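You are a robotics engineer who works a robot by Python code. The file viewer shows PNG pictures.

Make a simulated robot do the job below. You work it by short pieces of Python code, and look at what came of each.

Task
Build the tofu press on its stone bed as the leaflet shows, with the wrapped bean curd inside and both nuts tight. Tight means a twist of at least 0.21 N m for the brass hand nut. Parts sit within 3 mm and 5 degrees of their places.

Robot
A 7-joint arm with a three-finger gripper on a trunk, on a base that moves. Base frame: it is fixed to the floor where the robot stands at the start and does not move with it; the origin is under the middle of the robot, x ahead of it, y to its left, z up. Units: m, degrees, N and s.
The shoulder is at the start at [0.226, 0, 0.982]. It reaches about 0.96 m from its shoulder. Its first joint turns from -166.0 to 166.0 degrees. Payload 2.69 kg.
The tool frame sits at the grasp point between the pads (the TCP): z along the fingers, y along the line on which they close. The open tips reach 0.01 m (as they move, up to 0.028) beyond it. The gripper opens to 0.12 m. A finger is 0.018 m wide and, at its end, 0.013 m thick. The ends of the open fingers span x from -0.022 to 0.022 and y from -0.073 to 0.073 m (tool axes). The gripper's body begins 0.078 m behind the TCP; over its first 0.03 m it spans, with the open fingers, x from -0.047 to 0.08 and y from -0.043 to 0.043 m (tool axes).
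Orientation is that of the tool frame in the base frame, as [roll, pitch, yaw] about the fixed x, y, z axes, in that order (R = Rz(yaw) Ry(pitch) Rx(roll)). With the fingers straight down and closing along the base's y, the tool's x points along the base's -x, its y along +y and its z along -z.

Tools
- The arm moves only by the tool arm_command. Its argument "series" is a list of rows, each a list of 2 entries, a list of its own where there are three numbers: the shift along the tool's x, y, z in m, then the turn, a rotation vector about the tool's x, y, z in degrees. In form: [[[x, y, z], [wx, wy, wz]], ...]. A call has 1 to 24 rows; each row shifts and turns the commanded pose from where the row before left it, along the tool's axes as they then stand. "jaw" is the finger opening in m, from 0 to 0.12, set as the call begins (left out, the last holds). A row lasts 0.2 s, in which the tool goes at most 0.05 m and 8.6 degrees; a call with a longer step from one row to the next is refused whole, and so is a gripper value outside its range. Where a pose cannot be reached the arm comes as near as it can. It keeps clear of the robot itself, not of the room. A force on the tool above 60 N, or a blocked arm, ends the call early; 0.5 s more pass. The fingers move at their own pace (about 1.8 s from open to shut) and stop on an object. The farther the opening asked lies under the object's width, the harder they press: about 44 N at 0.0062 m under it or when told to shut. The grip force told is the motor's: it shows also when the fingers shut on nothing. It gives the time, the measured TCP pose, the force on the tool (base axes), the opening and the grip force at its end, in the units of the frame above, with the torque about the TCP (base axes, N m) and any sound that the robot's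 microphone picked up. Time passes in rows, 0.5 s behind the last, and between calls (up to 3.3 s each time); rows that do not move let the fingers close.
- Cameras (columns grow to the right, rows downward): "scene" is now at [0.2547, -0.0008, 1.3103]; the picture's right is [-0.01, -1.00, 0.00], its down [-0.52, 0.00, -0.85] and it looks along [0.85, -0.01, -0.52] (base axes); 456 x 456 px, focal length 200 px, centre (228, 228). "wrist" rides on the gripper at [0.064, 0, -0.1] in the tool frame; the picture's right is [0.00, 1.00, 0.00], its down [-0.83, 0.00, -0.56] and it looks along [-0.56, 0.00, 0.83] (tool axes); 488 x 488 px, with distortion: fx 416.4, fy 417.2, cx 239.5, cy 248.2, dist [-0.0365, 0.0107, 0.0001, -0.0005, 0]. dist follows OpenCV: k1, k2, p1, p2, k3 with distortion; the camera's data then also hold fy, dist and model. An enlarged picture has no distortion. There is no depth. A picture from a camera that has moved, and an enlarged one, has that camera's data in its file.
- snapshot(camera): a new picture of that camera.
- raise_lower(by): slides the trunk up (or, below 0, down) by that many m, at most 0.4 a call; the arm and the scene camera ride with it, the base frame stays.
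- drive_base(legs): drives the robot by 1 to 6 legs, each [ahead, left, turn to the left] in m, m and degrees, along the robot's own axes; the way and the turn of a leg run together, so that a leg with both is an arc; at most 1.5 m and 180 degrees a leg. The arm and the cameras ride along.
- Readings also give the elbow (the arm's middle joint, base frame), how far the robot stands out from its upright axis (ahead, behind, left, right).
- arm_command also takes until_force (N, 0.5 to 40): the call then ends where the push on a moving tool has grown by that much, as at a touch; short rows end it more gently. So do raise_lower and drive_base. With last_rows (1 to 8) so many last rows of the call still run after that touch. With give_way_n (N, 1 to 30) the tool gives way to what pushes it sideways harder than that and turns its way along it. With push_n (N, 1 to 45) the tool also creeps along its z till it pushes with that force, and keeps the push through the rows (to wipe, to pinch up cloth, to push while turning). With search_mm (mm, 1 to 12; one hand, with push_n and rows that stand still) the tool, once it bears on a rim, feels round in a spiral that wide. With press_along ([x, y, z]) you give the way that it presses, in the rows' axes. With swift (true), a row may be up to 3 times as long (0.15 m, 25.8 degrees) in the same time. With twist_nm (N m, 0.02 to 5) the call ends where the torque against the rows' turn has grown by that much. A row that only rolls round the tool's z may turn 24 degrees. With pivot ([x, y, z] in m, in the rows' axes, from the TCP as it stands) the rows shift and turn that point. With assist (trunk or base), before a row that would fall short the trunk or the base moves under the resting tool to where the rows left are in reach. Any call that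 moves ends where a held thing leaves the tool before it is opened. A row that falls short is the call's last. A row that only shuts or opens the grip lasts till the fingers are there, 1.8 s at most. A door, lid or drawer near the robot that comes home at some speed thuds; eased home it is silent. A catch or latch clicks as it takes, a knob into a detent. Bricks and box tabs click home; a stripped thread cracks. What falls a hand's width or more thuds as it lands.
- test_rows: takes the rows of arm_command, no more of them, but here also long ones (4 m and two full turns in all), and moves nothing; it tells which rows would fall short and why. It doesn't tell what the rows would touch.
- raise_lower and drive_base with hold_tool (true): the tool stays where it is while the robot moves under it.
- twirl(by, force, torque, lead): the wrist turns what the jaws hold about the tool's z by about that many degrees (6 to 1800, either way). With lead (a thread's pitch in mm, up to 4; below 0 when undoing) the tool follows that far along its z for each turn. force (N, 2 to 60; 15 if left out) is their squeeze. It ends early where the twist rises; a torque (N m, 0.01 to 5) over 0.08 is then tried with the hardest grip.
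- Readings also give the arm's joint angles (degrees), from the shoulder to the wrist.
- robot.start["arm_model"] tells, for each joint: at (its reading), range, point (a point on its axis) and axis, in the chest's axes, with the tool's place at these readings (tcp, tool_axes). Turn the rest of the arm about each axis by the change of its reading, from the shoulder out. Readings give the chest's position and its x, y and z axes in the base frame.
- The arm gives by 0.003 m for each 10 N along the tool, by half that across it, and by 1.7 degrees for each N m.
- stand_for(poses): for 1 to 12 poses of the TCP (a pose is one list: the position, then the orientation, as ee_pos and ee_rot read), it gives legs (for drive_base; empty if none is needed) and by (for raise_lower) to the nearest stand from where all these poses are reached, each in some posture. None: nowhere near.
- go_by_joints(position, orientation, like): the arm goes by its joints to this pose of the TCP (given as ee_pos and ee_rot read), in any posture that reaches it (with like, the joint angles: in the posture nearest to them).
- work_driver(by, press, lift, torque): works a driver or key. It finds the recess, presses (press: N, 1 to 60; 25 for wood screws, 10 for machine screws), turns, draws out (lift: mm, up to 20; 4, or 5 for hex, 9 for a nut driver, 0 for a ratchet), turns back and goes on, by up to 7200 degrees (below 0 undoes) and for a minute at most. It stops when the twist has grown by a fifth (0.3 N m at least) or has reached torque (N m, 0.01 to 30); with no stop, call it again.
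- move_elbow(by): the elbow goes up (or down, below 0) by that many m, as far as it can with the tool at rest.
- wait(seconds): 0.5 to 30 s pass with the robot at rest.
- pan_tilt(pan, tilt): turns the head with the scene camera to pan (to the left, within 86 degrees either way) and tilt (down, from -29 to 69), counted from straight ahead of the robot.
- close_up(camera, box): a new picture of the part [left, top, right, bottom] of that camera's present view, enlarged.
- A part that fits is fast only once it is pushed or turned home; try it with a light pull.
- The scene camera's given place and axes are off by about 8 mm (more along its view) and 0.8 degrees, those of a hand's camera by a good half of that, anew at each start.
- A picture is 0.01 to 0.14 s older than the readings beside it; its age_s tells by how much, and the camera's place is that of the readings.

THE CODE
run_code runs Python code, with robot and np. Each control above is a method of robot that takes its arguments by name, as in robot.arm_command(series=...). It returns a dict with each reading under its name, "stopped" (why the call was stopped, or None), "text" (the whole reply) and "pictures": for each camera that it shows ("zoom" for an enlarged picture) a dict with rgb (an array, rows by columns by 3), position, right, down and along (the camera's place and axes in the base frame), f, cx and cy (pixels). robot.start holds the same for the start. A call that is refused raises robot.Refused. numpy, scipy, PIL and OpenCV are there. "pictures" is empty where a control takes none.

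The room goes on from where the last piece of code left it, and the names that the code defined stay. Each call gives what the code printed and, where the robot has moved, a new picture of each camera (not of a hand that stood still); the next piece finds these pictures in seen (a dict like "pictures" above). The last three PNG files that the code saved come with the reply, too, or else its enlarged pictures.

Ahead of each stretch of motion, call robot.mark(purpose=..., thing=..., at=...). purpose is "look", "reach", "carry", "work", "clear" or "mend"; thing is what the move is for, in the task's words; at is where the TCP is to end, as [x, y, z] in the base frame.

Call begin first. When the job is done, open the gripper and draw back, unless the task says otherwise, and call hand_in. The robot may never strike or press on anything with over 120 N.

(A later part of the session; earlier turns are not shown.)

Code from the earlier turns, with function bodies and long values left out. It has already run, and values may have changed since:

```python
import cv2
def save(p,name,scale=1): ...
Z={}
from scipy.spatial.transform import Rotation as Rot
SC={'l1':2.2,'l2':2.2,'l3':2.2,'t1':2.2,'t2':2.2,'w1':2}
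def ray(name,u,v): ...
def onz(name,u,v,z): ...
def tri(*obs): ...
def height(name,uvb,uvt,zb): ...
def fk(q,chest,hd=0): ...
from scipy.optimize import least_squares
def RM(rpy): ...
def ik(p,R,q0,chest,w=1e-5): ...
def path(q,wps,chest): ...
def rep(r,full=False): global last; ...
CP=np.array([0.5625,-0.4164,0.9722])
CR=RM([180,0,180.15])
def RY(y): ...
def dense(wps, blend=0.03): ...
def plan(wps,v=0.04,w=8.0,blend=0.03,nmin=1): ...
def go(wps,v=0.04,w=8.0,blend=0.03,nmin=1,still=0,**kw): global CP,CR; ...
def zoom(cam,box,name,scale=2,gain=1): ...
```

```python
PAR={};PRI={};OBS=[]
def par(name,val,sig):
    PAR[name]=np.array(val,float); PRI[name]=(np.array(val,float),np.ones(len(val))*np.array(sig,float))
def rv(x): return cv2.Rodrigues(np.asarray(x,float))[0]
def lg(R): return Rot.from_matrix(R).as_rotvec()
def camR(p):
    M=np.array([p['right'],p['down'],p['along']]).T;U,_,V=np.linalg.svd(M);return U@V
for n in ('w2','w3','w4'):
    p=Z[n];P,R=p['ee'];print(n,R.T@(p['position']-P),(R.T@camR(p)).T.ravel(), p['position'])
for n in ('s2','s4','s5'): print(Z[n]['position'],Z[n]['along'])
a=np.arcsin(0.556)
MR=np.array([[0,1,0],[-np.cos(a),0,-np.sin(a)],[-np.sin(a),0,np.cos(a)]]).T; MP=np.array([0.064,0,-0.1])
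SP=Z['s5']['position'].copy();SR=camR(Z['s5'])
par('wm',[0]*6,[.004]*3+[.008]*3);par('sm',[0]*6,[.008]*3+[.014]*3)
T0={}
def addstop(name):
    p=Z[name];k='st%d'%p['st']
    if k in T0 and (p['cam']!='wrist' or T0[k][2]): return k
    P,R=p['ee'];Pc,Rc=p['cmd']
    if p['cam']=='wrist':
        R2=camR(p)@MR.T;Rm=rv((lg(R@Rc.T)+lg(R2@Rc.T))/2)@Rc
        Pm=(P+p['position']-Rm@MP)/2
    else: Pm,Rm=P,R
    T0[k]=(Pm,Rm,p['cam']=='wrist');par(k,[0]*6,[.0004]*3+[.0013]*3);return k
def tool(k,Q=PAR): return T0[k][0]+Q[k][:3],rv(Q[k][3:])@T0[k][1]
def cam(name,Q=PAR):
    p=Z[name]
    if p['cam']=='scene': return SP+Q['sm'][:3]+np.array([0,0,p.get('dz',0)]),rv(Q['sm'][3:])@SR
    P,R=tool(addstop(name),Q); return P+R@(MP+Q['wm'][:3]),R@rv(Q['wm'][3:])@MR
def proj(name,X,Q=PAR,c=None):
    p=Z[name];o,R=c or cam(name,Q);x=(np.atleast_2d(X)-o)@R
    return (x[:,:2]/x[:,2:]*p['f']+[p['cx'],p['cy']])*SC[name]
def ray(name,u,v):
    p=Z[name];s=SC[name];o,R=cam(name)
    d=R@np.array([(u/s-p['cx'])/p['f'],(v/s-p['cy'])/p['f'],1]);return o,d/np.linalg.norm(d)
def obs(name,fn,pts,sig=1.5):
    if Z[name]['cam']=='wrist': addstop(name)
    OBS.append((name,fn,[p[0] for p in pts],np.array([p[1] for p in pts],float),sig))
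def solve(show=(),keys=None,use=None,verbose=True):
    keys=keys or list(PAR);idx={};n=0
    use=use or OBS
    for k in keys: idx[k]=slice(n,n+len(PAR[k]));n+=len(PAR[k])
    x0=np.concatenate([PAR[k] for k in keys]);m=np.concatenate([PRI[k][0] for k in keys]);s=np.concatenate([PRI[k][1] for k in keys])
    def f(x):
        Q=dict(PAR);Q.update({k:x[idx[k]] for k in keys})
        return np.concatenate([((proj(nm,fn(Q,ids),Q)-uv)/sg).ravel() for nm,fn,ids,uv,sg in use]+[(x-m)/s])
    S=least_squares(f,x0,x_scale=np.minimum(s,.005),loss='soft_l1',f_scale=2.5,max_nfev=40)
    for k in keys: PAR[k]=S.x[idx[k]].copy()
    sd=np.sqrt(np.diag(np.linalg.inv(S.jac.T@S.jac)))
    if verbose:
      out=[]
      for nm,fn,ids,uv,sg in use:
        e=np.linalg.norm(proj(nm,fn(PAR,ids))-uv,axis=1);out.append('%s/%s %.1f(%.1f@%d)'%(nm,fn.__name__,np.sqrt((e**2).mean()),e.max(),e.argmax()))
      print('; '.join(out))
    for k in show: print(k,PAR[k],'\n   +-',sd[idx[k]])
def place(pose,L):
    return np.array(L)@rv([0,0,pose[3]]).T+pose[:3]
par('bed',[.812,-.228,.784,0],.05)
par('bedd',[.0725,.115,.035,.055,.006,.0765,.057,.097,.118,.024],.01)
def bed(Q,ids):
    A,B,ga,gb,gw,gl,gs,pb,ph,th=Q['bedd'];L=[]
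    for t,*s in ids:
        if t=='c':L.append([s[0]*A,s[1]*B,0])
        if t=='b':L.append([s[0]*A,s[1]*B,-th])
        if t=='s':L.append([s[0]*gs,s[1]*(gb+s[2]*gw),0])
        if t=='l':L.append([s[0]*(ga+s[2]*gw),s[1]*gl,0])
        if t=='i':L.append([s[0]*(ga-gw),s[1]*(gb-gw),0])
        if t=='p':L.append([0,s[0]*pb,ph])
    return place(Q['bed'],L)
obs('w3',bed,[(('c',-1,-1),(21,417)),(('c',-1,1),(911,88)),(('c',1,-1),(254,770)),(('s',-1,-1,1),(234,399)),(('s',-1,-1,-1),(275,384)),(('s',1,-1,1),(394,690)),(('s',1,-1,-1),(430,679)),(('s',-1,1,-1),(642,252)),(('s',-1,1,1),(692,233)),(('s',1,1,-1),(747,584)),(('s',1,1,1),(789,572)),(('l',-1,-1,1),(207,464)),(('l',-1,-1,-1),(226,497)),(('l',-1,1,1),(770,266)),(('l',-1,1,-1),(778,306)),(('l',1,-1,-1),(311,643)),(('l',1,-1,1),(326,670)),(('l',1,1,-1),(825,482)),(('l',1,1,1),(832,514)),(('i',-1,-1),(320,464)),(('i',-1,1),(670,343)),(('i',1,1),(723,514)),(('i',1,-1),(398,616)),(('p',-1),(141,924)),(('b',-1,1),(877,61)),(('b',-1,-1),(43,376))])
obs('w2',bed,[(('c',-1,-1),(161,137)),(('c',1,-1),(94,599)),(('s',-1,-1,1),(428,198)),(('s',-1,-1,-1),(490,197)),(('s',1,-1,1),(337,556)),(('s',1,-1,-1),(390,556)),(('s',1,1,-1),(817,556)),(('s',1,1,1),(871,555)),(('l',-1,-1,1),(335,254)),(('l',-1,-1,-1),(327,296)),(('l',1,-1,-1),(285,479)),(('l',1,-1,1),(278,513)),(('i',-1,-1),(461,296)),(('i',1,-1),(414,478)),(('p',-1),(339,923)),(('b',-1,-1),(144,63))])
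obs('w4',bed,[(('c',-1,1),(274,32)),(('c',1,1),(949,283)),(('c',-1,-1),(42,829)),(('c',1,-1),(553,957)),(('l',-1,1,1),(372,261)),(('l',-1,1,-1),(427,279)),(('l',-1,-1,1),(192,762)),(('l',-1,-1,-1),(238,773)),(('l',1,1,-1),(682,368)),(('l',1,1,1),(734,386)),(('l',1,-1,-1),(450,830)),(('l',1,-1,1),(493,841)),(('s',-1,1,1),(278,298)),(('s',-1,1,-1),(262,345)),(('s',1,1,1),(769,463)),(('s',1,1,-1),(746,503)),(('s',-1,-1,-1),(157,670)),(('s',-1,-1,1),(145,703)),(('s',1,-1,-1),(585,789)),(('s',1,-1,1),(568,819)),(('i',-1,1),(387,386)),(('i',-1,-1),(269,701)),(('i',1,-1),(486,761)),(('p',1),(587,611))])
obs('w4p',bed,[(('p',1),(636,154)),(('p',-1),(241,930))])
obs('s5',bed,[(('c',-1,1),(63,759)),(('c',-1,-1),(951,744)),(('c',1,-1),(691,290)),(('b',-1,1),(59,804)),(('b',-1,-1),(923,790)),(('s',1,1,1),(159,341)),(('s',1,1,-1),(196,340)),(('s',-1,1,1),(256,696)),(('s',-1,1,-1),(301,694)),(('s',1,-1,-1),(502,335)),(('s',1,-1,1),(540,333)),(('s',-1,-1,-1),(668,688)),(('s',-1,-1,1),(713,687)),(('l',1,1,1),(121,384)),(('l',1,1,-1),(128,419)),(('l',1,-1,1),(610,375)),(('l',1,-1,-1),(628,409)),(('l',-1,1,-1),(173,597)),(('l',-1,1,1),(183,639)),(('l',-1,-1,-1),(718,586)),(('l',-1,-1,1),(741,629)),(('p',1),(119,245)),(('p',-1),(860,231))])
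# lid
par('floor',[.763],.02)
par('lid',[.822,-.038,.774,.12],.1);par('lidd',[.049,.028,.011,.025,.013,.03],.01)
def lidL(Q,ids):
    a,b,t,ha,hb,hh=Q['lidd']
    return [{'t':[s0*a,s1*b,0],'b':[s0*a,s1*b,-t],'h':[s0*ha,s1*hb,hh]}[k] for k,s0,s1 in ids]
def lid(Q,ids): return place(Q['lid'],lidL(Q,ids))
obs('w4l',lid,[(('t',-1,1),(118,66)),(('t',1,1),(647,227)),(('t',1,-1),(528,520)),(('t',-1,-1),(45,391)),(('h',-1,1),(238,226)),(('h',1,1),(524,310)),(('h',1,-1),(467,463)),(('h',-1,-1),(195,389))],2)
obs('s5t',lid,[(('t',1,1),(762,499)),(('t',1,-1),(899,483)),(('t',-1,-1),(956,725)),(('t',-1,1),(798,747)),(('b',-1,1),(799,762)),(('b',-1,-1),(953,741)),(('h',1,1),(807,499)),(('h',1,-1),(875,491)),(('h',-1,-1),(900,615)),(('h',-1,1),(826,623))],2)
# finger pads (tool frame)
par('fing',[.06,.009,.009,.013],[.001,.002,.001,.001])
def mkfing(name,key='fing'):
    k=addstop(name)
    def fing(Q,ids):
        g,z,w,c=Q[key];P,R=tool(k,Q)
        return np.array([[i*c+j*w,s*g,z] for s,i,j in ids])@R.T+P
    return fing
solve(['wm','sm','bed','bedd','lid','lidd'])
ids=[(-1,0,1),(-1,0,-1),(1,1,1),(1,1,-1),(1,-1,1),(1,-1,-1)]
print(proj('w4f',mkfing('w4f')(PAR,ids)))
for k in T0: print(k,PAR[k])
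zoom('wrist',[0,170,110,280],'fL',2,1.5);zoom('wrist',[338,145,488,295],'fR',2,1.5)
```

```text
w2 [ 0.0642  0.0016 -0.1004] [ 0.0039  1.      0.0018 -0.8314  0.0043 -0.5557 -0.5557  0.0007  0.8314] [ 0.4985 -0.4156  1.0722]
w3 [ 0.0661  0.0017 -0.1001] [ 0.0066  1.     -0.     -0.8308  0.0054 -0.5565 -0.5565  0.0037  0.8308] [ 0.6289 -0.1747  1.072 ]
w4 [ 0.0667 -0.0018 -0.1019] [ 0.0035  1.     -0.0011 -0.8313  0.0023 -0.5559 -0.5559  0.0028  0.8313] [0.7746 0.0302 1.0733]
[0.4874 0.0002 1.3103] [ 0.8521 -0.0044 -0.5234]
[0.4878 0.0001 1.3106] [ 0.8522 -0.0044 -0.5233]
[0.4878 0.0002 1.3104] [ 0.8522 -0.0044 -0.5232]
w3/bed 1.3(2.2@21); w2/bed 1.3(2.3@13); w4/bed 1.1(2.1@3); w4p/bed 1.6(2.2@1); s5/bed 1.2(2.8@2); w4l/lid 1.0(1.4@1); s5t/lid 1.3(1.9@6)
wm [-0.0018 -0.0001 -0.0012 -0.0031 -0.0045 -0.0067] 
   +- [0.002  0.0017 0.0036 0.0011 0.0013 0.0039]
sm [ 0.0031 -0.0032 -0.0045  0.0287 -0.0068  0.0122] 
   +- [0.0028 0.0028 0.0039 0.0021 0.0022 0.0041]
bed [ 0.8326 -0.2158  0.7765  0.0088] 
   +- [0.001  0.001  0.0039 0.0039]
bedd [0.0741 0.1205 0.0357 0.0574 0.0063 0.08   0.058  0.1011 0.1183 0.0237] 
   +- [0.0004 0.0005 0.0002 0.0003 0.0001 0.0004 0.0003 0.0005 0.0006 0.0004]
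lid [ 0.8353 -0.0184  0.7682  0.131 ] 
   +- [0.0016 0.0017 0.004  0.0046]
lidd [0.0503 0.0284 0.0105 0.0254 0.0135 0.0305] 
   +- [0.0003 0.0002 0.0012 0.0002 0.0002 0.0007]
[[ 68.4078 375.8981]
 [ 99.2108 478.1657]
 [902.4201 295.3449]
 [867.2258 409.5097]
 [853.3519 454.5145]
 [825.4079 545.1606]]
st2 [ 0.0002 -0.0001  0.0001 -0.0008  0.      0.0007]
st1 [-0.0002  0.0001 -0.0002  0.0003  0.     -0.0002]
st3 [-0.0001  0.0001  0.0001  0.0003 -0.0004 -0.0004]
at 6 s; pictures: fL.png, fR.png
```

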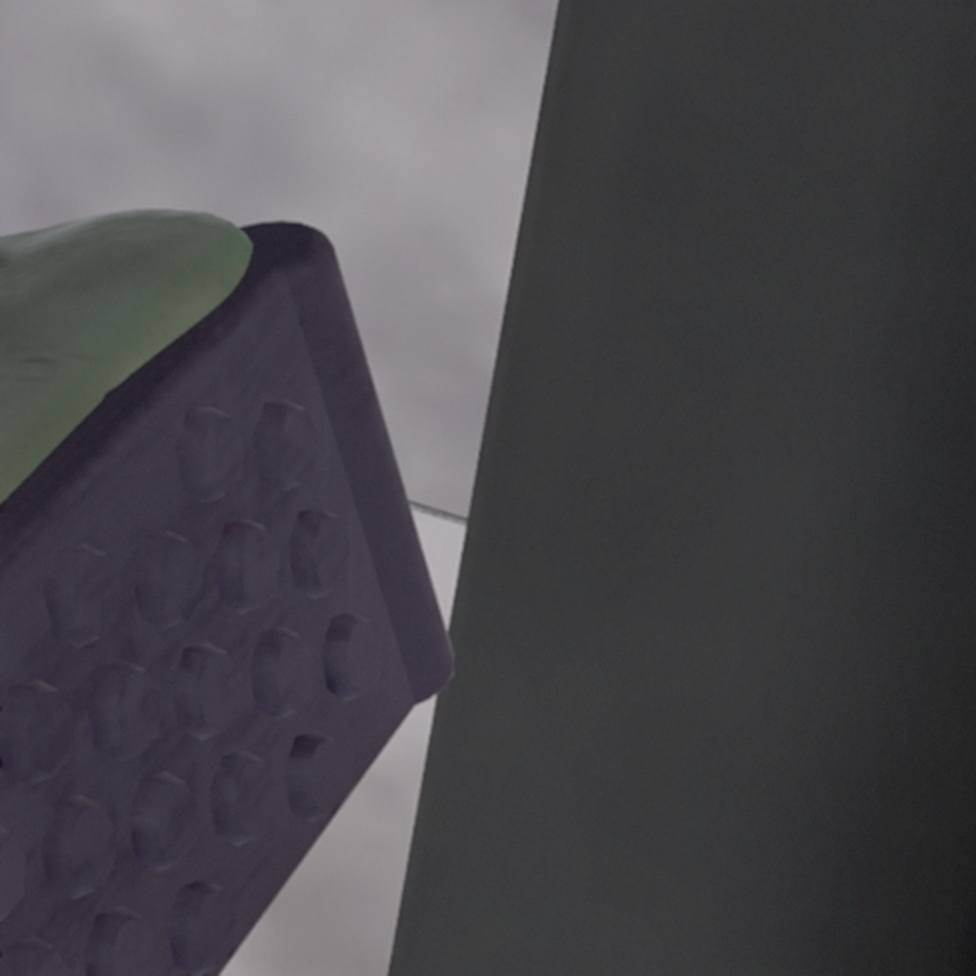

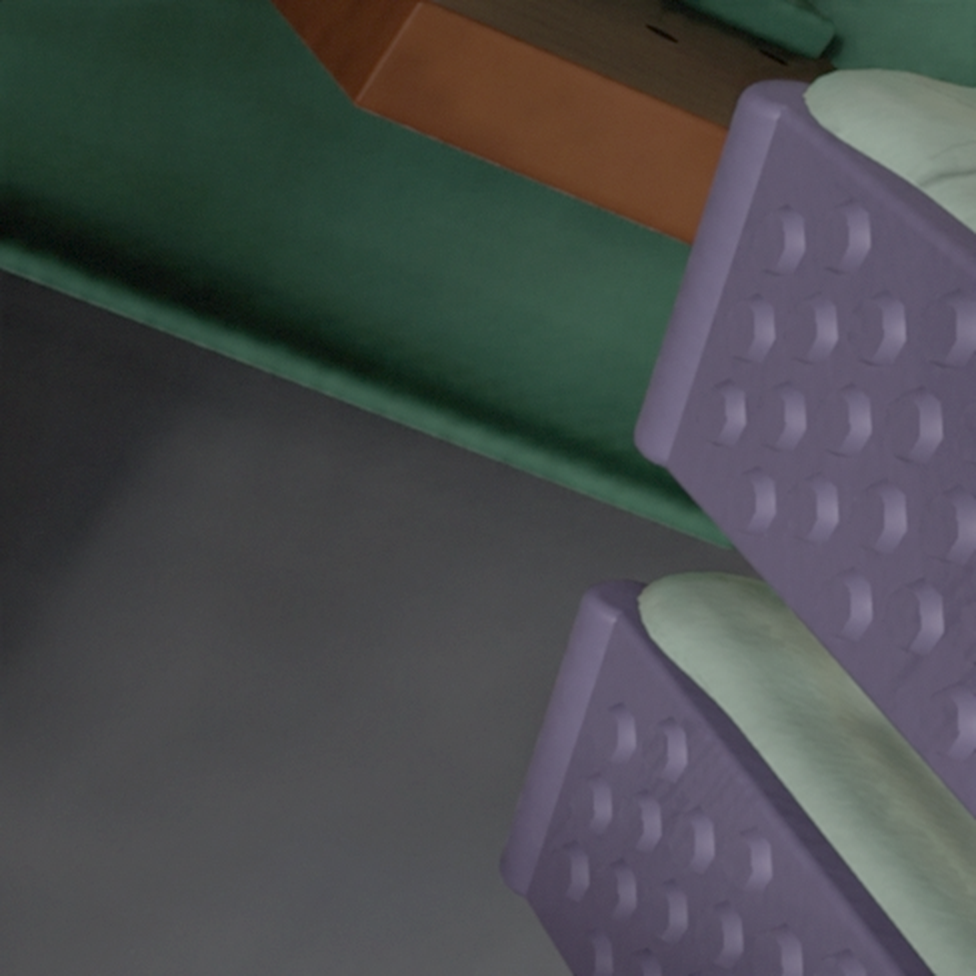

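```python
obs('fL',mkfing('fL'),[((-1,0,1),(322,228)),((-1,0,-1),(458,684))],8)
obs('fR',mkfing('fR'),[((1,1,1),(745,88)),((1,1,-1),(630,450)),((1,-1,1),(588,588)),((1,-1,-1),(495,878))],8)
par('fing',[.06,.009,.0085,.013],[.001,.002,.001,.001])
def cost():
    c=sum((((proj(nm,fn(PAR,ids))-uv)/sg)**2).sum() for nm,fn,ids,uv,sg in OBS)
    return c,sum((((PAR[k]-PRI[k][0])/PRI[k][1])**2).sum() for k in T0)
for mode in ('ee','cmd','cam'):
    for n in ('w2','w3','w4'):
        p=Z[n];k='st%d'%p['st']
        if mode=='cam':
            R=camR(p)@MR.T;P=p['position']-R@MP
        else: P,R=p[mode]
        T0[k]=(P,R,True);par(k,[0]*6,[.0002]*3+[.0005]*3)
    print(mode);solve(['wm','sm','bed','bedd','fing']);print(cost())
    for k in T0: print(k,PAR[k]*1e3)
```

```text
ee
w3/bed 1.4(2.5@0); w2/bed 1.3(2.3@13); w4/bed 1.1(2.6@3); w4p/bed 2.4(3.3@1); s5/bed 1.2(2.9@2); w4l/lid 1.1(1.7@1); s5t/lid 1.4(2.0@6); fL/fing 3.4(3.9@0); fR/fing 2.9(4.6@0)
wm [-0.0011 -0.0006  0.0018 -0.0027 -0.0045 -0.0081] 
   +- [0.0009 0.0002 0.0022 0.0008 0.0011 0.001 ]
sm [ 0.0029 -0.0034 -0.0076  0.0282 -0.0068  0.0111] 
   +- [0.0016 0.0016 0.0027 0.0021 0.0022 0.0017]
bed [ 0.8329 -0.217   0.7725  0.008 ] 
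   +- [0.0004 0.0004 0.002  0.0011]
bedd [0.0743 0.1207 0.0358 0.0575 0.0063 0.0802 0.0581 0.1014 0.1184 0.0237] 
   +- [0.0002 0.0003 0.0001 0.0001 0.0001 0.0002 0.0002 0.0003 0.0003 0.0004]
fing [0.0579 0.008  0.0088 0.0125] 
   +- [0.0009 0.0018 0.0002 0.0003]
(np.float64(78.04744735453032), np.float64(13.11417352171427))
st2 [ 0.2653  0.2834  0.0103  0.1171 -0.1803  0.7751]
st1 [-0.1115 -0.128  -0.2453 -0.2129  0.3984 -0.2324]
st3 [-0.1321 -0.1244  0.2376 -0.2336 -0.1765 -0.48  ]
cmd
w3/bed 1.5(2.9@23); w2/bed 1.4(2.4@14); w4/bed 1.2(2.7@3); w4p/bed 2.1(2.7@1); s5/bed 1.2(2.8@2); w4l/lid 1.1(1.5@1); s5t/lid 1.4(2.0@6); fL/fing 3.4(4.5@1); fR/fing 2.4(3.6@1)
wm [ 0.0019 -0.0007 -0.002  -0.0024 -0.004  -0.0102] 
   +- [0.0008 0.0002 0.002  0.0008 0.0011 0.001 ]
sm [-0.0011 -0.0009 -0.0016  0.0288 -0.0068  0.0147] 
   +- [0.0015 0.0016 0.0025 0.0021 0.0022 0.0017]
bed [ 0.8324 -0.2147  0.7742  0.0113] 
   +- [0.0004 0.0004 0.0019 0.0011]
bedd [0.0749 0.1217 0.0361 0.058  0.0063 0.0808 0.0586 0.1021 0.1194 0.0239] 
   +- [0.0002 0.0003 0.0001 0.0001 0.0001 0.0002 0.0001 0.0002 0.0003 0.0004]
fing [0.0607 0.0094 0.0093 0.0131] 
   +- [0.0007 0.0018 0.0002 0.0003]
(np.float64(79.31142031672297), np.float64(11.774287306390281))
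st2 [-0.2528  0.0715 -0.3033 -0.1063  0.8208  0.4835]
st1 [ 0.0779 -0.0043  0.0417  0.2163 -0.3263 -0.002 ]
st3 [ 0.156  -0.0668  0.2435 -0.2184 -0.2553 -0.3913]
cam
w3/bed 1.4(2.7@23); w2/bed 1.3(2.2@13); w4/bed 1.1(2.0@3); w4p/bed 1.5(2.2@1); s5/bed 1.2(2.8@2); w4l/lid 1.0(1.4@4); s5t/lid 1.3(1.9@6); fL/fing 4.2(5.9@0); fR/fing 3.1(4.4@0)
wm [ 0.0006 -0.0007 -0.0003 -0.0033 -0.0046 -0.0079] 
   +- [0.0008 0.0002 0.002  0.0008 0.0011 0.001 ]
sm [-0.001  -0.0014 -0.0037  0.029  -0.0065  0.0157] 
   +- [0.0015 0.0016 0.0025 0.0021 0.0022 0.0017]
bed [ 0.8309 -0.2137  0.7745  0.0122] 
   +- [0.0003 0.0004 0.0019 0.0011]
bedd [0.0745 0.121  0.0359 0.0577 0.0063 0.0804 0.0583 0.1015 0.1189 0.0237] 
   +- [0.0002 0.0003 0.0001 0.0001 0.0001 0.0002 0.0001 0.0002 0.0003 0.0004]
fing [0.0595 0.0088 0.0091 0.0128] 
   +- [0.0007 0.0018 0.0002 0.0003]
(np.float64(70.93305660131524), np.float64(10.990014253878991))
st2 [ 0.2595 -0.3018  0.2295 -0.4935 -0.3472 -0.0962]
st1 [-0.1011  0.1087 -0.0123  0.2689 -0.0125  0.1353]
st3 [-0.1357  0.1604 -0.2103  0.5016  0.1184 -0.0874]
at 6 s; pictures: none, as the robot has not moved
```

```python
def est(p):
    P,R=p['ee'];Pc,Rc=p['cmd']
    R2=camR(p)@MR.T;Rm=rv((lg(R@Rc.T)+lg(R2@Rc.T))/3)@Rc
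    return (P+Pc+p['position']-R2@MP)/3,Rm
def addstop(name):
    p=Z[name];k='st%d'%p['st']
    if k not in T0:
        T0[k]=est(p);par(k,[0]*6,[.0004]*3+[.0012]*3)
    return k
T0.clear()
for n in ('w2','w3','w4'): addstop(n)
par('L1',[.93,.18,.826,.04],.1);par('L2',[.985,.18,.826,.04],.1);par('Ld',[.079,.0053,.069,.0577,.0063,.035],.005)
def longL(Q,ids):
    L,t,h,sb,sw,sd=Q['Ld'];out=[]
    for k,sx,sy,*o in ids:
        if k=='t':out.append([sx*t,sy*L,0])
        if k=='b':out.append([sx*t,sy*L,-h])
        if k=='s':out.append([sx*t,sy*(sb+o[0]*sw),0])
        if k=='d':out.append([sx*t,sy*(sb+o[0]*sw),-sd])
    return out
def flo(Q): return Q['lid'][2]-Q['lidd'][2]
def L1(Q,ids): return place(np.r_[Q['L1'][:2],flo(Q)+Q['Ld'][2],Q['L1'][3]],longL(Q,ids))
def L2(Q,ids): return place(np.r_[Q['L2'][:2],flo(Q)+Q['Ld'][2],Q['L2'][3]],longL(Q,ids))
obs('s2',L1,[(('t',-1,1),(192,247)),(('t',1,1),(200,228)),(('t',-1,-1),(582,238)),(('t',1,-1),(580,220)),(('b',-1,1),(229,360)),(('b',-1,-1),(594,352)),(('s',-1,1,1),(229,247)),(('s',-1,1,-1),(260,245)),(('s',-1,-1,-1),(513,239)),(('s',-1,-1,1),(544,238)),(('d',-1,1,1),(247,305)),(('d',-1,1,-1),(277,304)),(('d',-1,-1,-1),(522,299)),(('d',-1,-1,1),(551,298))],2)
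obs('s2',L2,[(('t',-1,1),(234,153)),(('t',1,1),(239,135)),(('t',-1,-1),(598,143)),(('t',1,-1),(595,127)),(('s',-1,1,1),(268,151)),(('s',-1,1,-1),(297,150)),(('s',-1,-1,-1),(533,144)),(('s',-1,-1,1),(562,144))],2)
solve(['wm','sm','bed','bedd','L1','L2','Ld']);print(flo(PAR))
x,y,_,yw=PAR['L1']
robot.mark(purpose='reach',thing='long wall',at=[x,y,flo(PAR)+PAR['Ld'][2]])
r=go([([x-0.01,y-0.015,0.94],RY(92)),([x,y,0.895],RY(90+np.degrees(yw)))],jaw=0.034)
zoom('wrist',[0,0,488,488],'w5f',2,1.5);zoom('scene',[125,205,245,325],'s6',2.2,1.5)
```

```text
w3/bed 1.3(2.2@21); w2/bed 1.3(2.2@13); w4/bed 1.1(2.2@3); w4p/bed 1.6(2.2@1); s5/bed 1.2(3.0@2); w4l/lid 1.0(1.4@1); s5t/lid 1.3(1.9@6); fL/fing 3.3(4.1@0); fR/fing 2.1(3.3@0); s2/L1 1.2(2.4@3); s2/L2 1.6(2.7@2)
wm [ 0.0007 -0.0007 -0.0005 -0.0029 -0.0043 -0.0087] 
   +- [0.0009 0.0002 0.0021 0.001  0.0013 0.0015]
sm [ 0.     -0.0013 -0.004   0.0281 -0.0068  0.0135] 
   +- [0.0016 0.0016 0.0026 0.002  0.0022 0.002 ]
bed [ 0.8319 -0.215   0.774   0.0103] 
   +- [0.0005 0.0005 0.0019 0.0015]
bedd [0.0746 0.1212 0.036  0.0578 0.0063 0.0805 0.0583 0.1017 0.119  0.0238] 
   +- [0.0002 0.0003 0.0001 0.0001 0.0001 0.0002 0.0002 0.0003 0.0003 0.0004]
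L1 [0.9379 0.1844 0.826  0.0126] 
   +- [0.0014 0.0015 0.1    0.0046]
L2 [0.9925 0.1845 0.826  0.0162] 
   +- [0.0017 0.0015 0.1    0.0066]
Ld [0.0799 0.0049 0.07   0.0584 0.0064 0.0355] 
   +- [0.0005 0.0003 0.0009 0.0004 0.0003 0.0007]
0.7550109046759939
t 8.4 pos [0.9383, 0.1849, 0.897] rot [-180.0, -0.2, 91.0] F [0.9, -0.2, -0.7] T [-0.02, 0.04, 0.01] gap 0.0342 0.1 elb [0.611, 0.3207, 1.059] q [-69.9, 101.1, 77.9, 95.8, -102.4, -100.7, 61.0]  
rows 9 err mm [0.3832 0.4533 2.    ] deg [0.2    0.003  0.2769]
{"joints allow a turn about the tool's z of": [110.0, -200.0]}
at 8 s; pictures: scene, wrist, w5f.png, s6.png
```

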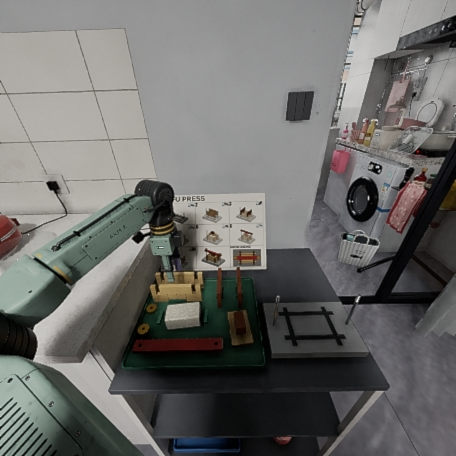

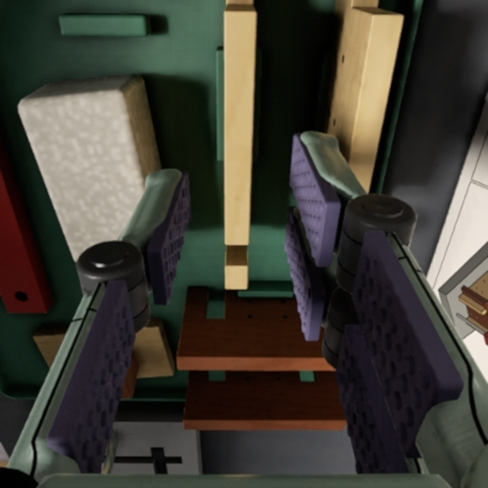

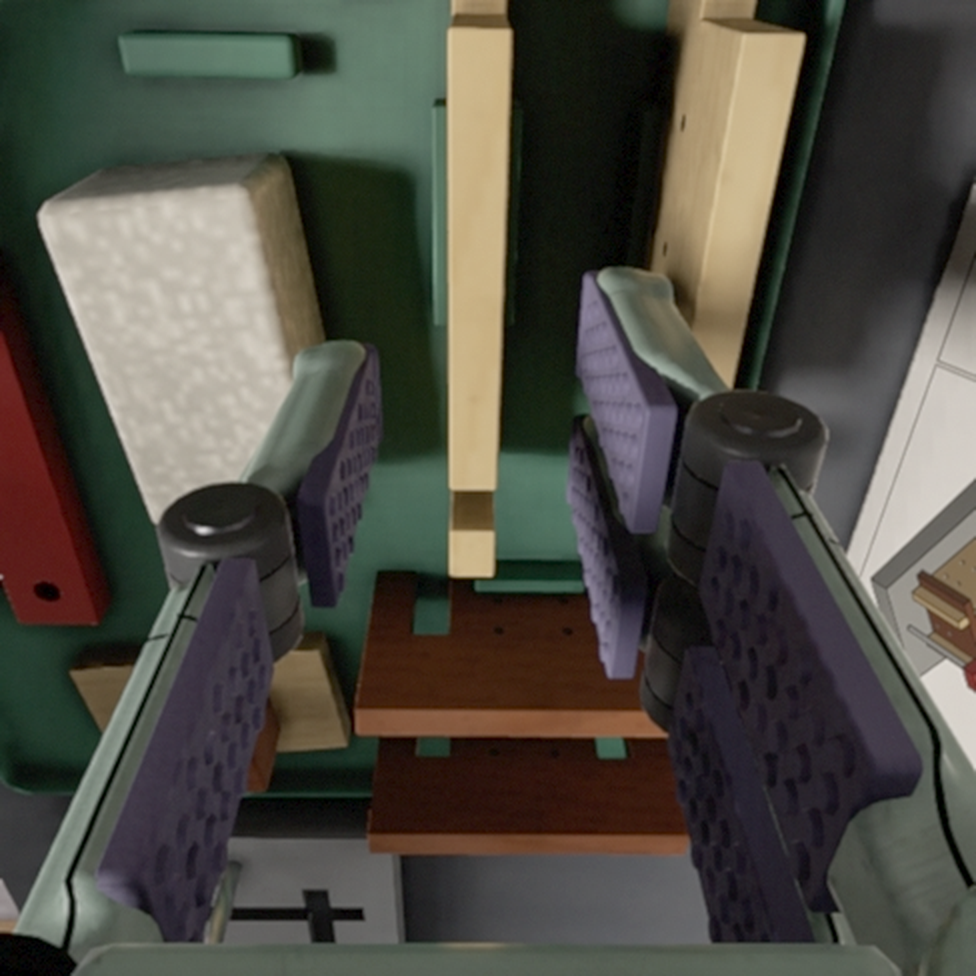

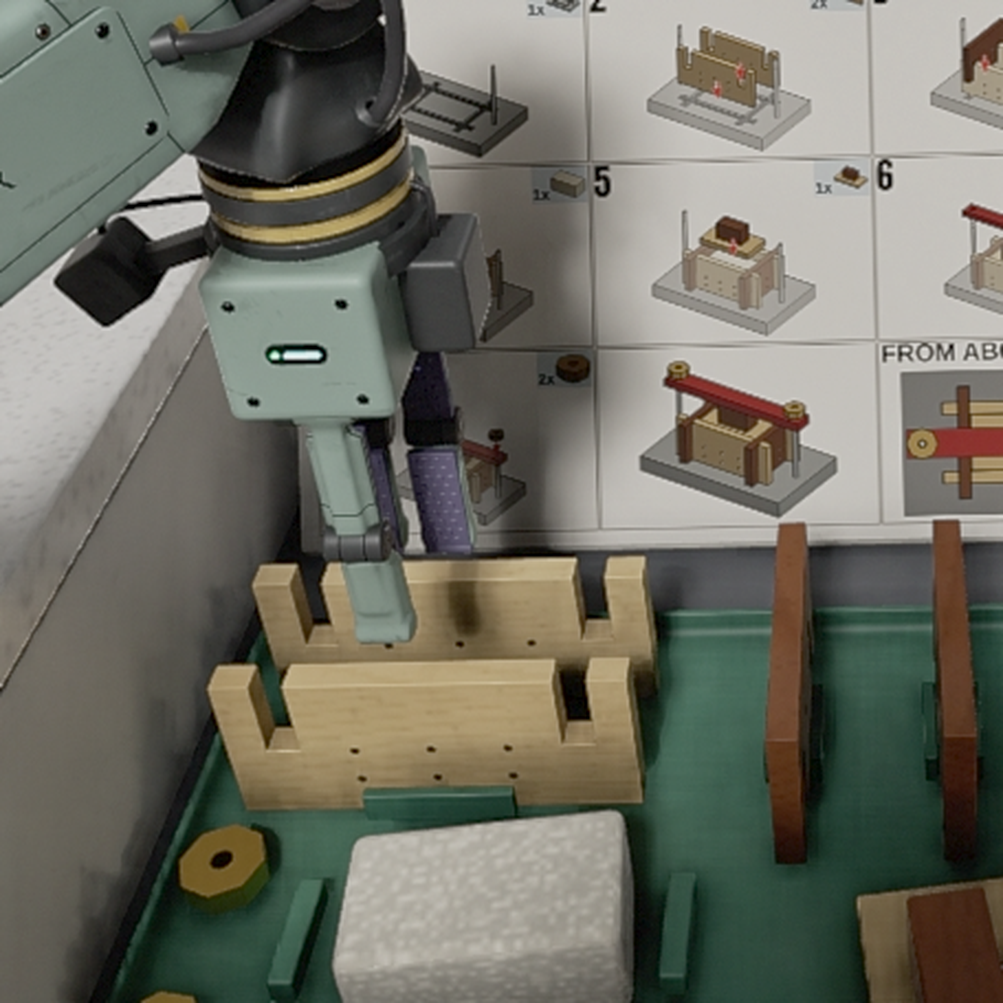

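```python
obs('w5f',L1,[(('s',-1,1,-1),(448,28)),(('s',1,1,-1),(513,29)),(('s',-1,-1,-1),(449,489)),(('s',1,-1,-1),(497,490)),(('s',-1,-1,1),(449,531)),(('s',1,-1,1),(495,531)),(('t',-1,-1),(449,577)),(('t',1,-1),(494,577))])
obs('w5f',L2,[(('s',-1,1,-1),(738,32)),(('s',1,1,-1),(806,33))])
obs('w5f',bed,[(('l',1,1,-1),(303,890)),(('l',1,1,1),(328,890)),(('s',1,1,1),(363,908)),(('s',1,1,-1),(365,920))])
par('D1',[.965,.045,.826,.01],.1);par('D2',[.965,-.02,.826,.01],.1);par('Dd',[.0575,.005,.07,.036,.0063,.035],.005)
def darkL(Q,ids):
    L,t,h,sb,sw,sd=Q['Dd'];out=[]
    for k,sx,sy,*o in ids:
        if k=='t':out.append([sx*L,sy*t,0])
        if k=='b':out.append([sx*L,sy*t,-h])
        if k=='s':out.append([sx*(sb+o[0]*sw),sy*t,-h])
        if k=='d':out.append([sx*(sb+o[0]*sw),sy*t,-sd])
    return out
def D1(Q,ids): return place(np.r_[Q['D1'][:2],flo(Q)+Q['Dd'][2],Q['D1'][3]],darkL(Q,ids))
def D2(Q,ids): return place(np.r_[Q['D2'][:2],flo(Q)+Q['Dd'][2],Q['D2'][3]],darkL(Q,ids))
obs('s2',D1,[(('t',-1,1),(708,296)),(('t',-1,-1),(738,295)),(('t',1,1),(718,97)),(('t',1,-1),(743,96)),(('b',-1,1),(716,409)),(('b',-1,-1),(743,409))],2)
obs('s2',D2,[(('t',-1,1),(871,293)),(('t',-1,-1),(901,292)),(('t',1,1),(861,94)),(('t',1,-1),(886,93))],2)
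obs('w5f',D1,[(('t',-1,1),(355,709)),(('t',-1,-1),(356,735)),(('b',-1,1),(378,572)),(('d',-1,1,1),(414,634)),(('d',-1,1,-1),(449,634))],2)
obs('w5f',D2,[(('t',-1,1),(368,834)),(('t',-1,-1),(370,852)),(('d',-1,1,1),(417,756)),(('d',-1,1,-1),(449,756)),(('d',1,1,-1),(598,758)),(('d',1,1,1),(628,758))],2)
obs('w4l',D2,[(('t',-1,1),(752,543)),(('t',-1,-1),(716,605))],2)
solve(['wm','sm','bed','bedd','L1','L2','Ld','D1','D2','Dd']);print(flo(PAR))
for k in T0: print(k,PAR[k]*1e3)
P,R=tool(addstop('w5f'));print(P-CP,np.degrees(lg(R@CR.T)))
for z in (.88,.89,.9): print(z,onz('s3',387,829,z),onz('s3',798,150,z))
zoom('wrist',[150,0,450,300],'w5',2,1.5)
```

```text
w3/bed 1.3(2.2@23); w2/bed 1.3(2.1@13); w4/bed 1.1(2.2@3); w4p/bed 1.5(2.2@1); s5/bed 1.4(3.0@2); w4l/lid 1.0(1.3@4); s5t/lid 1.3(1.7@8); fL/fing 3.1(3.4@1); fR/fing 1.8(2.6@1); s2/L1 2.3(3.8@8); s2/L2 2.4(4.0@3); w5f/L1 1.0(1.5@2); w5f/L2 1.8(2.0@0); w5f/bed 1.2(1.7@0); s2/D1 0.9(1.5@5); s2/D2 1.0(1.5@0); w5f/D1 1.3(2.1@1); w5f/D2 0.8(1.1@1); w4l/D2 1.7(2.0@0)
wm [ 0.0014 -0.0007 -0.0015 -0.0026 -0.0035 -0.0096] 
   +- [0.0008 0.0002 0.002  0.001  0.0012 0.0012]
sm [-0.0012 -0.0001 -0.0032  0.0266 -0.0065  0.0156] 
   +- [0.0014 0.0015 0.0024 0.0016 0.0021 0.0015]
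bed [ 0.8318 -0.2145  0.7737  0.012 ] 
   +- [0.0005 0.0004 0.0019 0.0012]
bedd [0.0748 0.1215 0.0361 0.0579 0.0063 0.0807 0.0585 0.1019 0.1194 0.0238] 
   +- [0.0002 0.0003 0.0001 0.0001 0.0001 0.0002 0.0001 0.0003 0.0003 0.0004]
L1 [0.938  0.1863 0.826  0.0102] 
   +- [0.0004 0.0009 0.1    0.0023]
L2 [0.9932 0.1869 0.826  0.0224] 
   +- [0.0006 0.0009 0.1    0.0058]
Ld [0.0802 0.006  0.0689 0.0582 0.0065 0.0345] 
   +- [0.0003 0.0001 0.0007 0.0002 0.0002 0.0007]
D1 [0.9609 0.0469 0.826  0.0176] 
   +- [0.0005 0.0008 0.1    0.0065]
D2 [ 0.9615 -0.0182  0.826   0.013 ] 
   +- [0.0005 0.0007 0.1    0.0058]
Dd [0.0573 0.0058 0.0688 0.0352 0.0061 0.0339] 
   +- [0.0003 0.0002 0.0006 0.0003 0.0003 0.0006]
0.7545271968871003
st1 [-0.1277 -0.2066 -0.2005  0.0927 -0.3226 -0.1291]
st2 [ 0.2716  0.1401 -0.1706 -0.3964  0.3397  1.4868]
st3 [-0.2817  0.3638  0.0741  0.2823 -0.4734 -0.1742]
st4 [ 0.1386 -0.2911  0.314  -0.0003  0.1085 -0.8105]
[0.0001 0.0004 0.0015] [ 0.122  -0.0411  0.2051]
0.88 [0.699 0.323 0.88 ] [1.2735 0.3304 0.88  ]
0.89 [0.694  0.3155 0.89  ] [1.2551 0.3227 0.89  ]
0.9 [0.689  0.3079 0.9   ] [1.2367 0.3149 0.9   ]
at 8 s; pictures: w5.png
```

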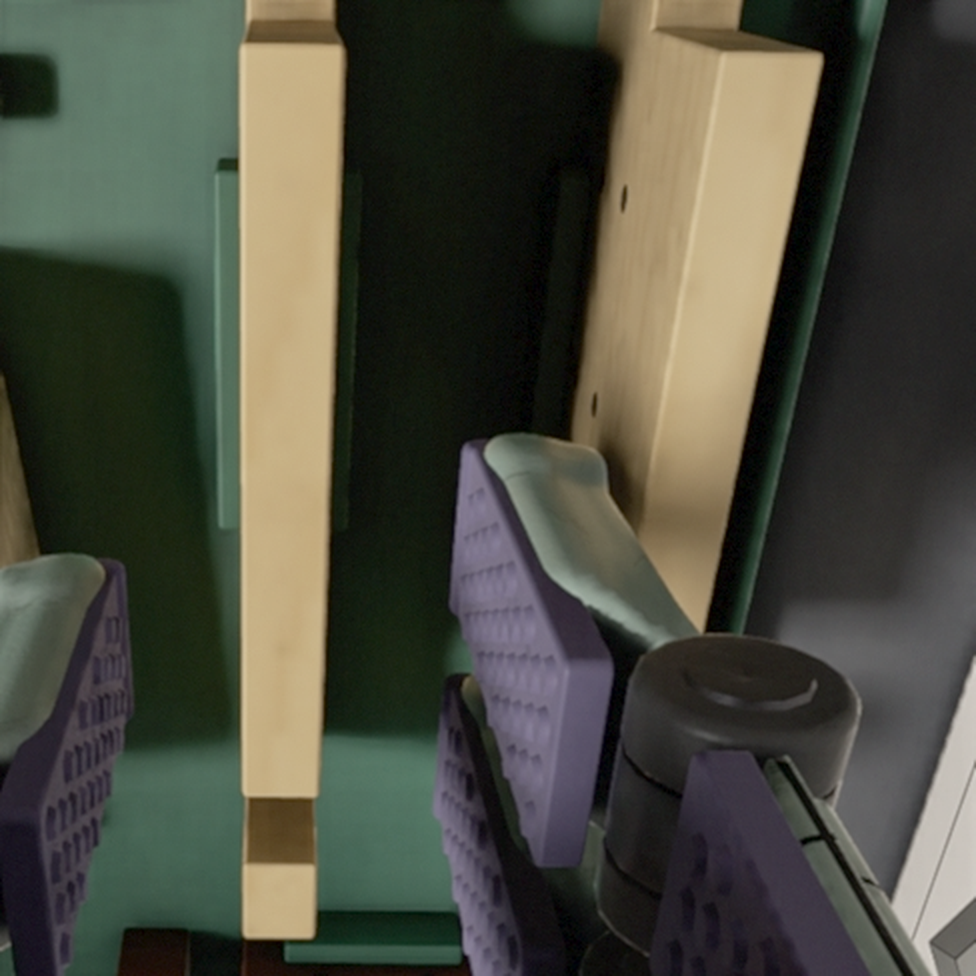

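```python
r=go([([0.9379,0.186,0.8225],RY(90.45))],v=0.03)
def grip(j,n=1,**kw): return rep(robot.arm_command(series=[[[0,0,0],[0,0,0]]]*n,jaw=j,**kw))
r=grip(0.0,2); print(r['text'])
zoom('wrist',[0,0,488,488],'w6f',2,1.5);zoom('scene',[125,225,225,325],'s7',2.2,1.5)
```

```text
t 9.9 pos [0.9386, 0.1859, 0.8232] rot [-179.9, 0.0, 90.4] F [-0.6, -0.4, -0.2] T [0.0, -0.02, 0.04] gap 0.0342 0.1 elb [0.6088, 0.3272, 1.0231] q [-70.9, 96.3, 84.0, 99.3, -97.2, -94.9, 60.8]  
rows 5 err mm [ 0.7 -0.1  0.7] deg [-0.0007  0.1    -0.05  ]
{"joints allow a turn about the tool's z of": [110.0, -240.0]}
t 11.0 pos [0.9384, 0.1859, 0.8236] rot [-179.9, 0.0, 90.4] F [-0.1, -0.6, -0.4] T [-0.01, -0.02, 0.0] gap 0.012 43.7 elb [0.6088, 0.3272, 1.0231] q [-70.9, 96.3, 83.9, 99.3, -97.2, -95.0, 60.7]  
clock: 11.0
ee_pos: [0.9384, 0.1859, 0.8236]
ee_rot: [-179.9, 0.0, 90.4]
force: [-0.1, -0.6, -0.4]
mean force: [0.33, 0.17, 0.11]
wrist_torque: [-0.01, -0.02, 0.0]
finger_gap: 0.012
grip_force: 43.7
joint angles: [-70.9, 96.3, 83.9, 99.3, -97.2, -95.0, 60.7]
elbow: [0.6088, 0.3272, 1.0231]
joints allow a turn about the tool's z of: [110.0, -240.0]
trunk travel left (down, up): [-0.559, 0.055]
robot x, y, heading: [0.2346, 0.0046, 0.2]
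stands out: [0.756, 0.306, 0.393, 0.306]
chest position: [0.36, 0.0007, 0.9806]
chest axes: [[1.0, 0.003, 0.0], [-0.003, 1.0, 0.0], [0.0, 0.0, 1.0]]
head pan, tilt: [-0.5, 31.6]
at 11 s; pictures: scene, wrist, w6f.png, s7.png
```

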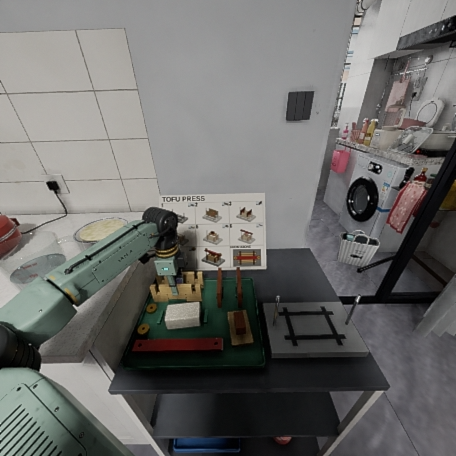

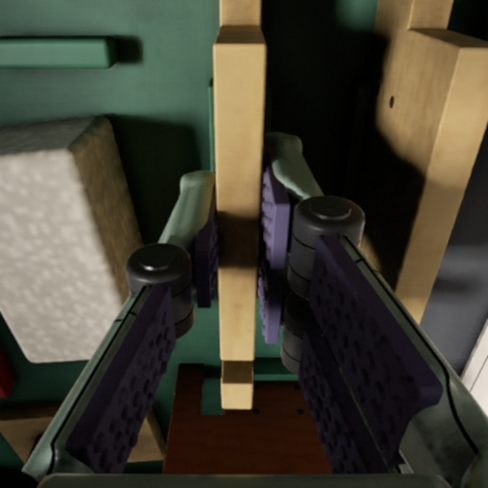

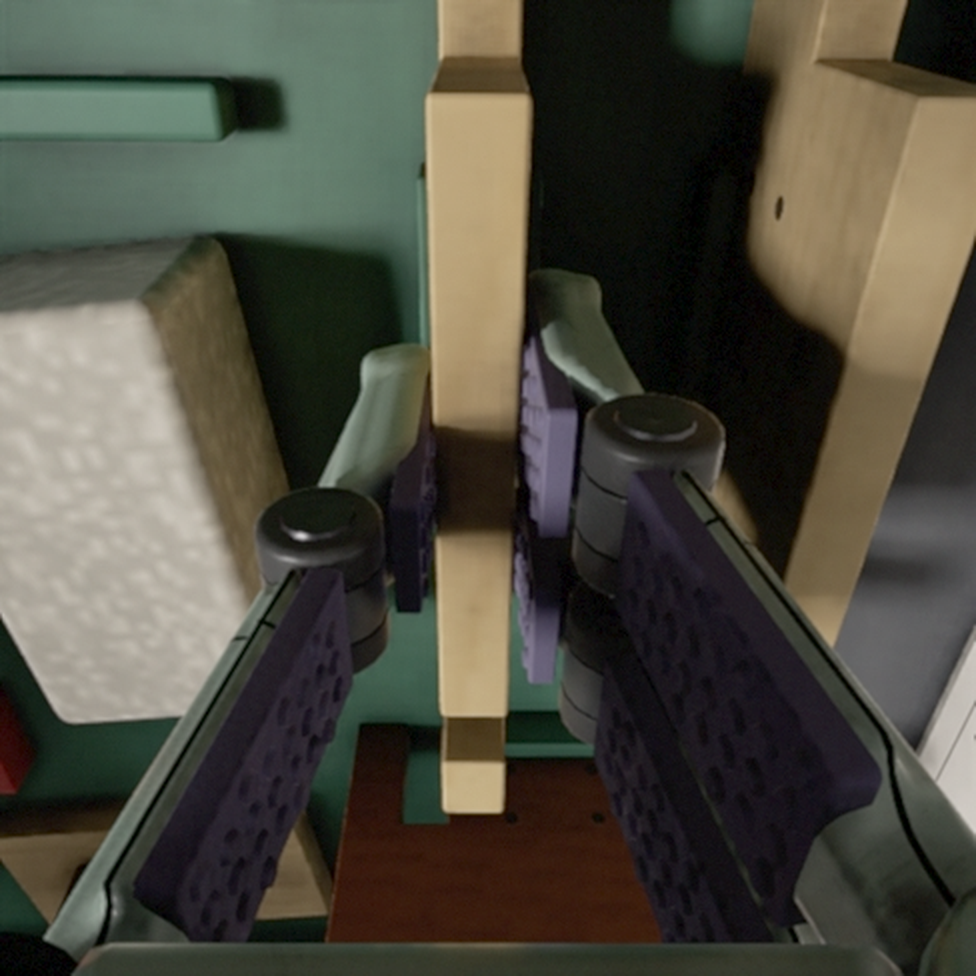

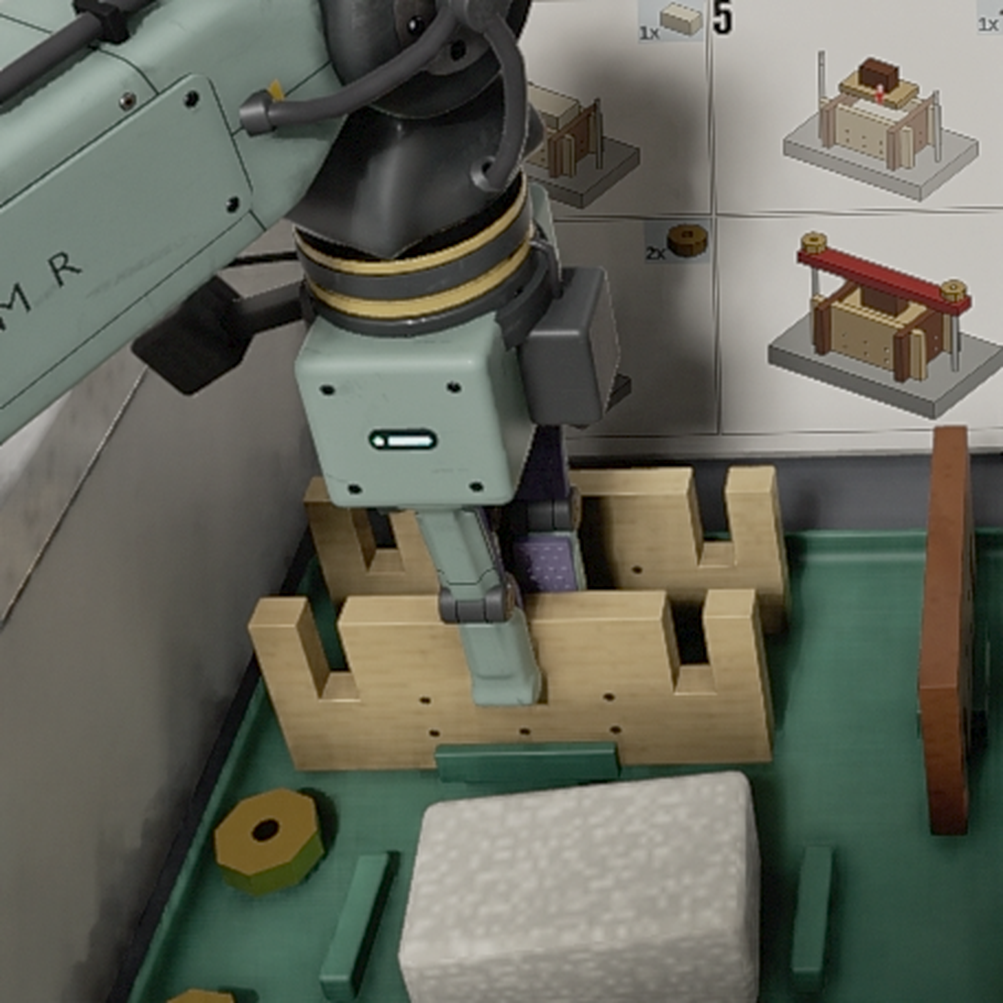

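```python
obs('w6f',L1,[(('s',-1,1,-1),(426,94)),(('s',1,1,-1),(532,95)),(('s',-1,-1,-1),(440,717)),(('s',1,-1,-1),(508,717)),(('s',-1,-1,1),(442,761)),(('s',1,-1,1),(505,762)),(('t',-1,-1),(443,813)),(('t',1,-1),(504,813)),(('d',-1,1,-1),(440,57)),(('d',1,1,-1),(521,58))])
obs('w6f',L2,[(('s',-1,1,-1),(917,96)),(('d',-1,1,-1),(814,61)),(('d',1,1,-1),(893,61))])
obs('w6f',D1,[(('b',-1,1),(359,724)),(('d',-1,1,1),(403,823)),(('d',-1,1,-1),(449,824))],2)
solve(['wm','bed','bedd','L1','Ld'])
P,R=tool(addstop('w6f'));print(P-CP,np.degrees(lg(R@CR.T)), flo(PAR)+PAR['Ld'][2])
def onbed(a,b,z=0): return place(PAR['bed'],[a,b,z])
BY=np.degrees(PAR['bed'][3])
T=onbed(PAR['bedd'][2],0,0.069+0.005)
robot.mark(purpose='carry',thing='long wall',at=(T-[0,0,.011]).tolist())
r=go([([0.9379,0.186,0.935],CR),([T[0],T[1],0.935],RY(90+BY-0.05)),(T,RY(90+BY-0.05))],v=0.045,blend=0.04)
zoom('wrist',[0,0,488,488],'w7f',2,1.5);zoom('scene',[265,255,375,365],'s8',2.2,1.5)
```

```text
w3/bed 1.3(2.2@23); w2/bed 1.3(2.1@13); w4/bed 1.1(2.2@3); w4p/bed 1.6(2.2@1); s5/bed 1.4(3.0@2); w4l/lid 1.0(1.3@4); s5t/lid 1.3(1.6@8); fL/fing 3.1(3.4@1); fR/fing 1.8(2.6@1); s2/L1 2.4(4.3@9); s2/L2 2.4(3.8@3); w5f/L1 0.9(1.2@2); w5f/L2 2.7(3.8@0); w5f/bed 1.2(1.7@0); s2/D1 1.0(1.5@5); s2/D2 1.0(1.6@0); w5f/D1 1.4(2.5@1); w5f/D2 1.0(1.3@4); w4l/D2 1.7(1.9@0); w6f/L1 1.4(1.9@1); w6f/L2 1.2(1.7@1); w6f/D1 1.3(1.9@2)
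wm [ 0.0015 -0.0007 -0.0015 -0.0023 -0.0038 -0.0095] 
   +- [0.0008 0.0002 0.002  0.001  0.0011 0.0011]
bed [ 0.8319 -0.2146  0.7737  0.0119] 
   +- [0.0004 0.0004 0.0019 0.0012]
bedd [0.0749 0.1216 0.0361 0.0579 0.0063 0.0807 0.0585 0.102  0.1194 0.0238] 
   +- [0.0002 0.0002 0.0001 0.0001 0.0001 0.0002 0.0001 0.0002 0.0003 0.0004]
L1 [0.9381 0.1864 0.826  0.0095] 
   +- [0.0003 0.0008 0.1    0.0017]
Ld [0.0803 0.006  0.0687 0.0581 0.0065 0.0343] 
   +- [0.0003 0.0001 0.0005 0.0002 0.0001 0.0004]
[0.0002 0.0002 0.0003] [-0.0265  0.0997  0.035 ] 0.8232538784493721
t 14.6 pos [0.8693, -0.2149, 0.8485] rot [-179.9, 0.0, 90.4] F [0.7, 0.9, -0.6] T [0.0, 0.01, -0.01] gap 0.012 44.2 elb [0.7809, 0.1357, 1.0782] q [-28.3, 105.2, 85.4, 109.1, -105.9, -89.3, 8.4]  
rows 15 err mm [ 1.3447 -0.7533  0.8237] deg [-0.0009  0.1    -0.2314]
{"joints allow a turn about the tool's z of": [160.0, -180.0]}
at 15 s; pictures: scene, wrist, w7f.png, s8.png
```

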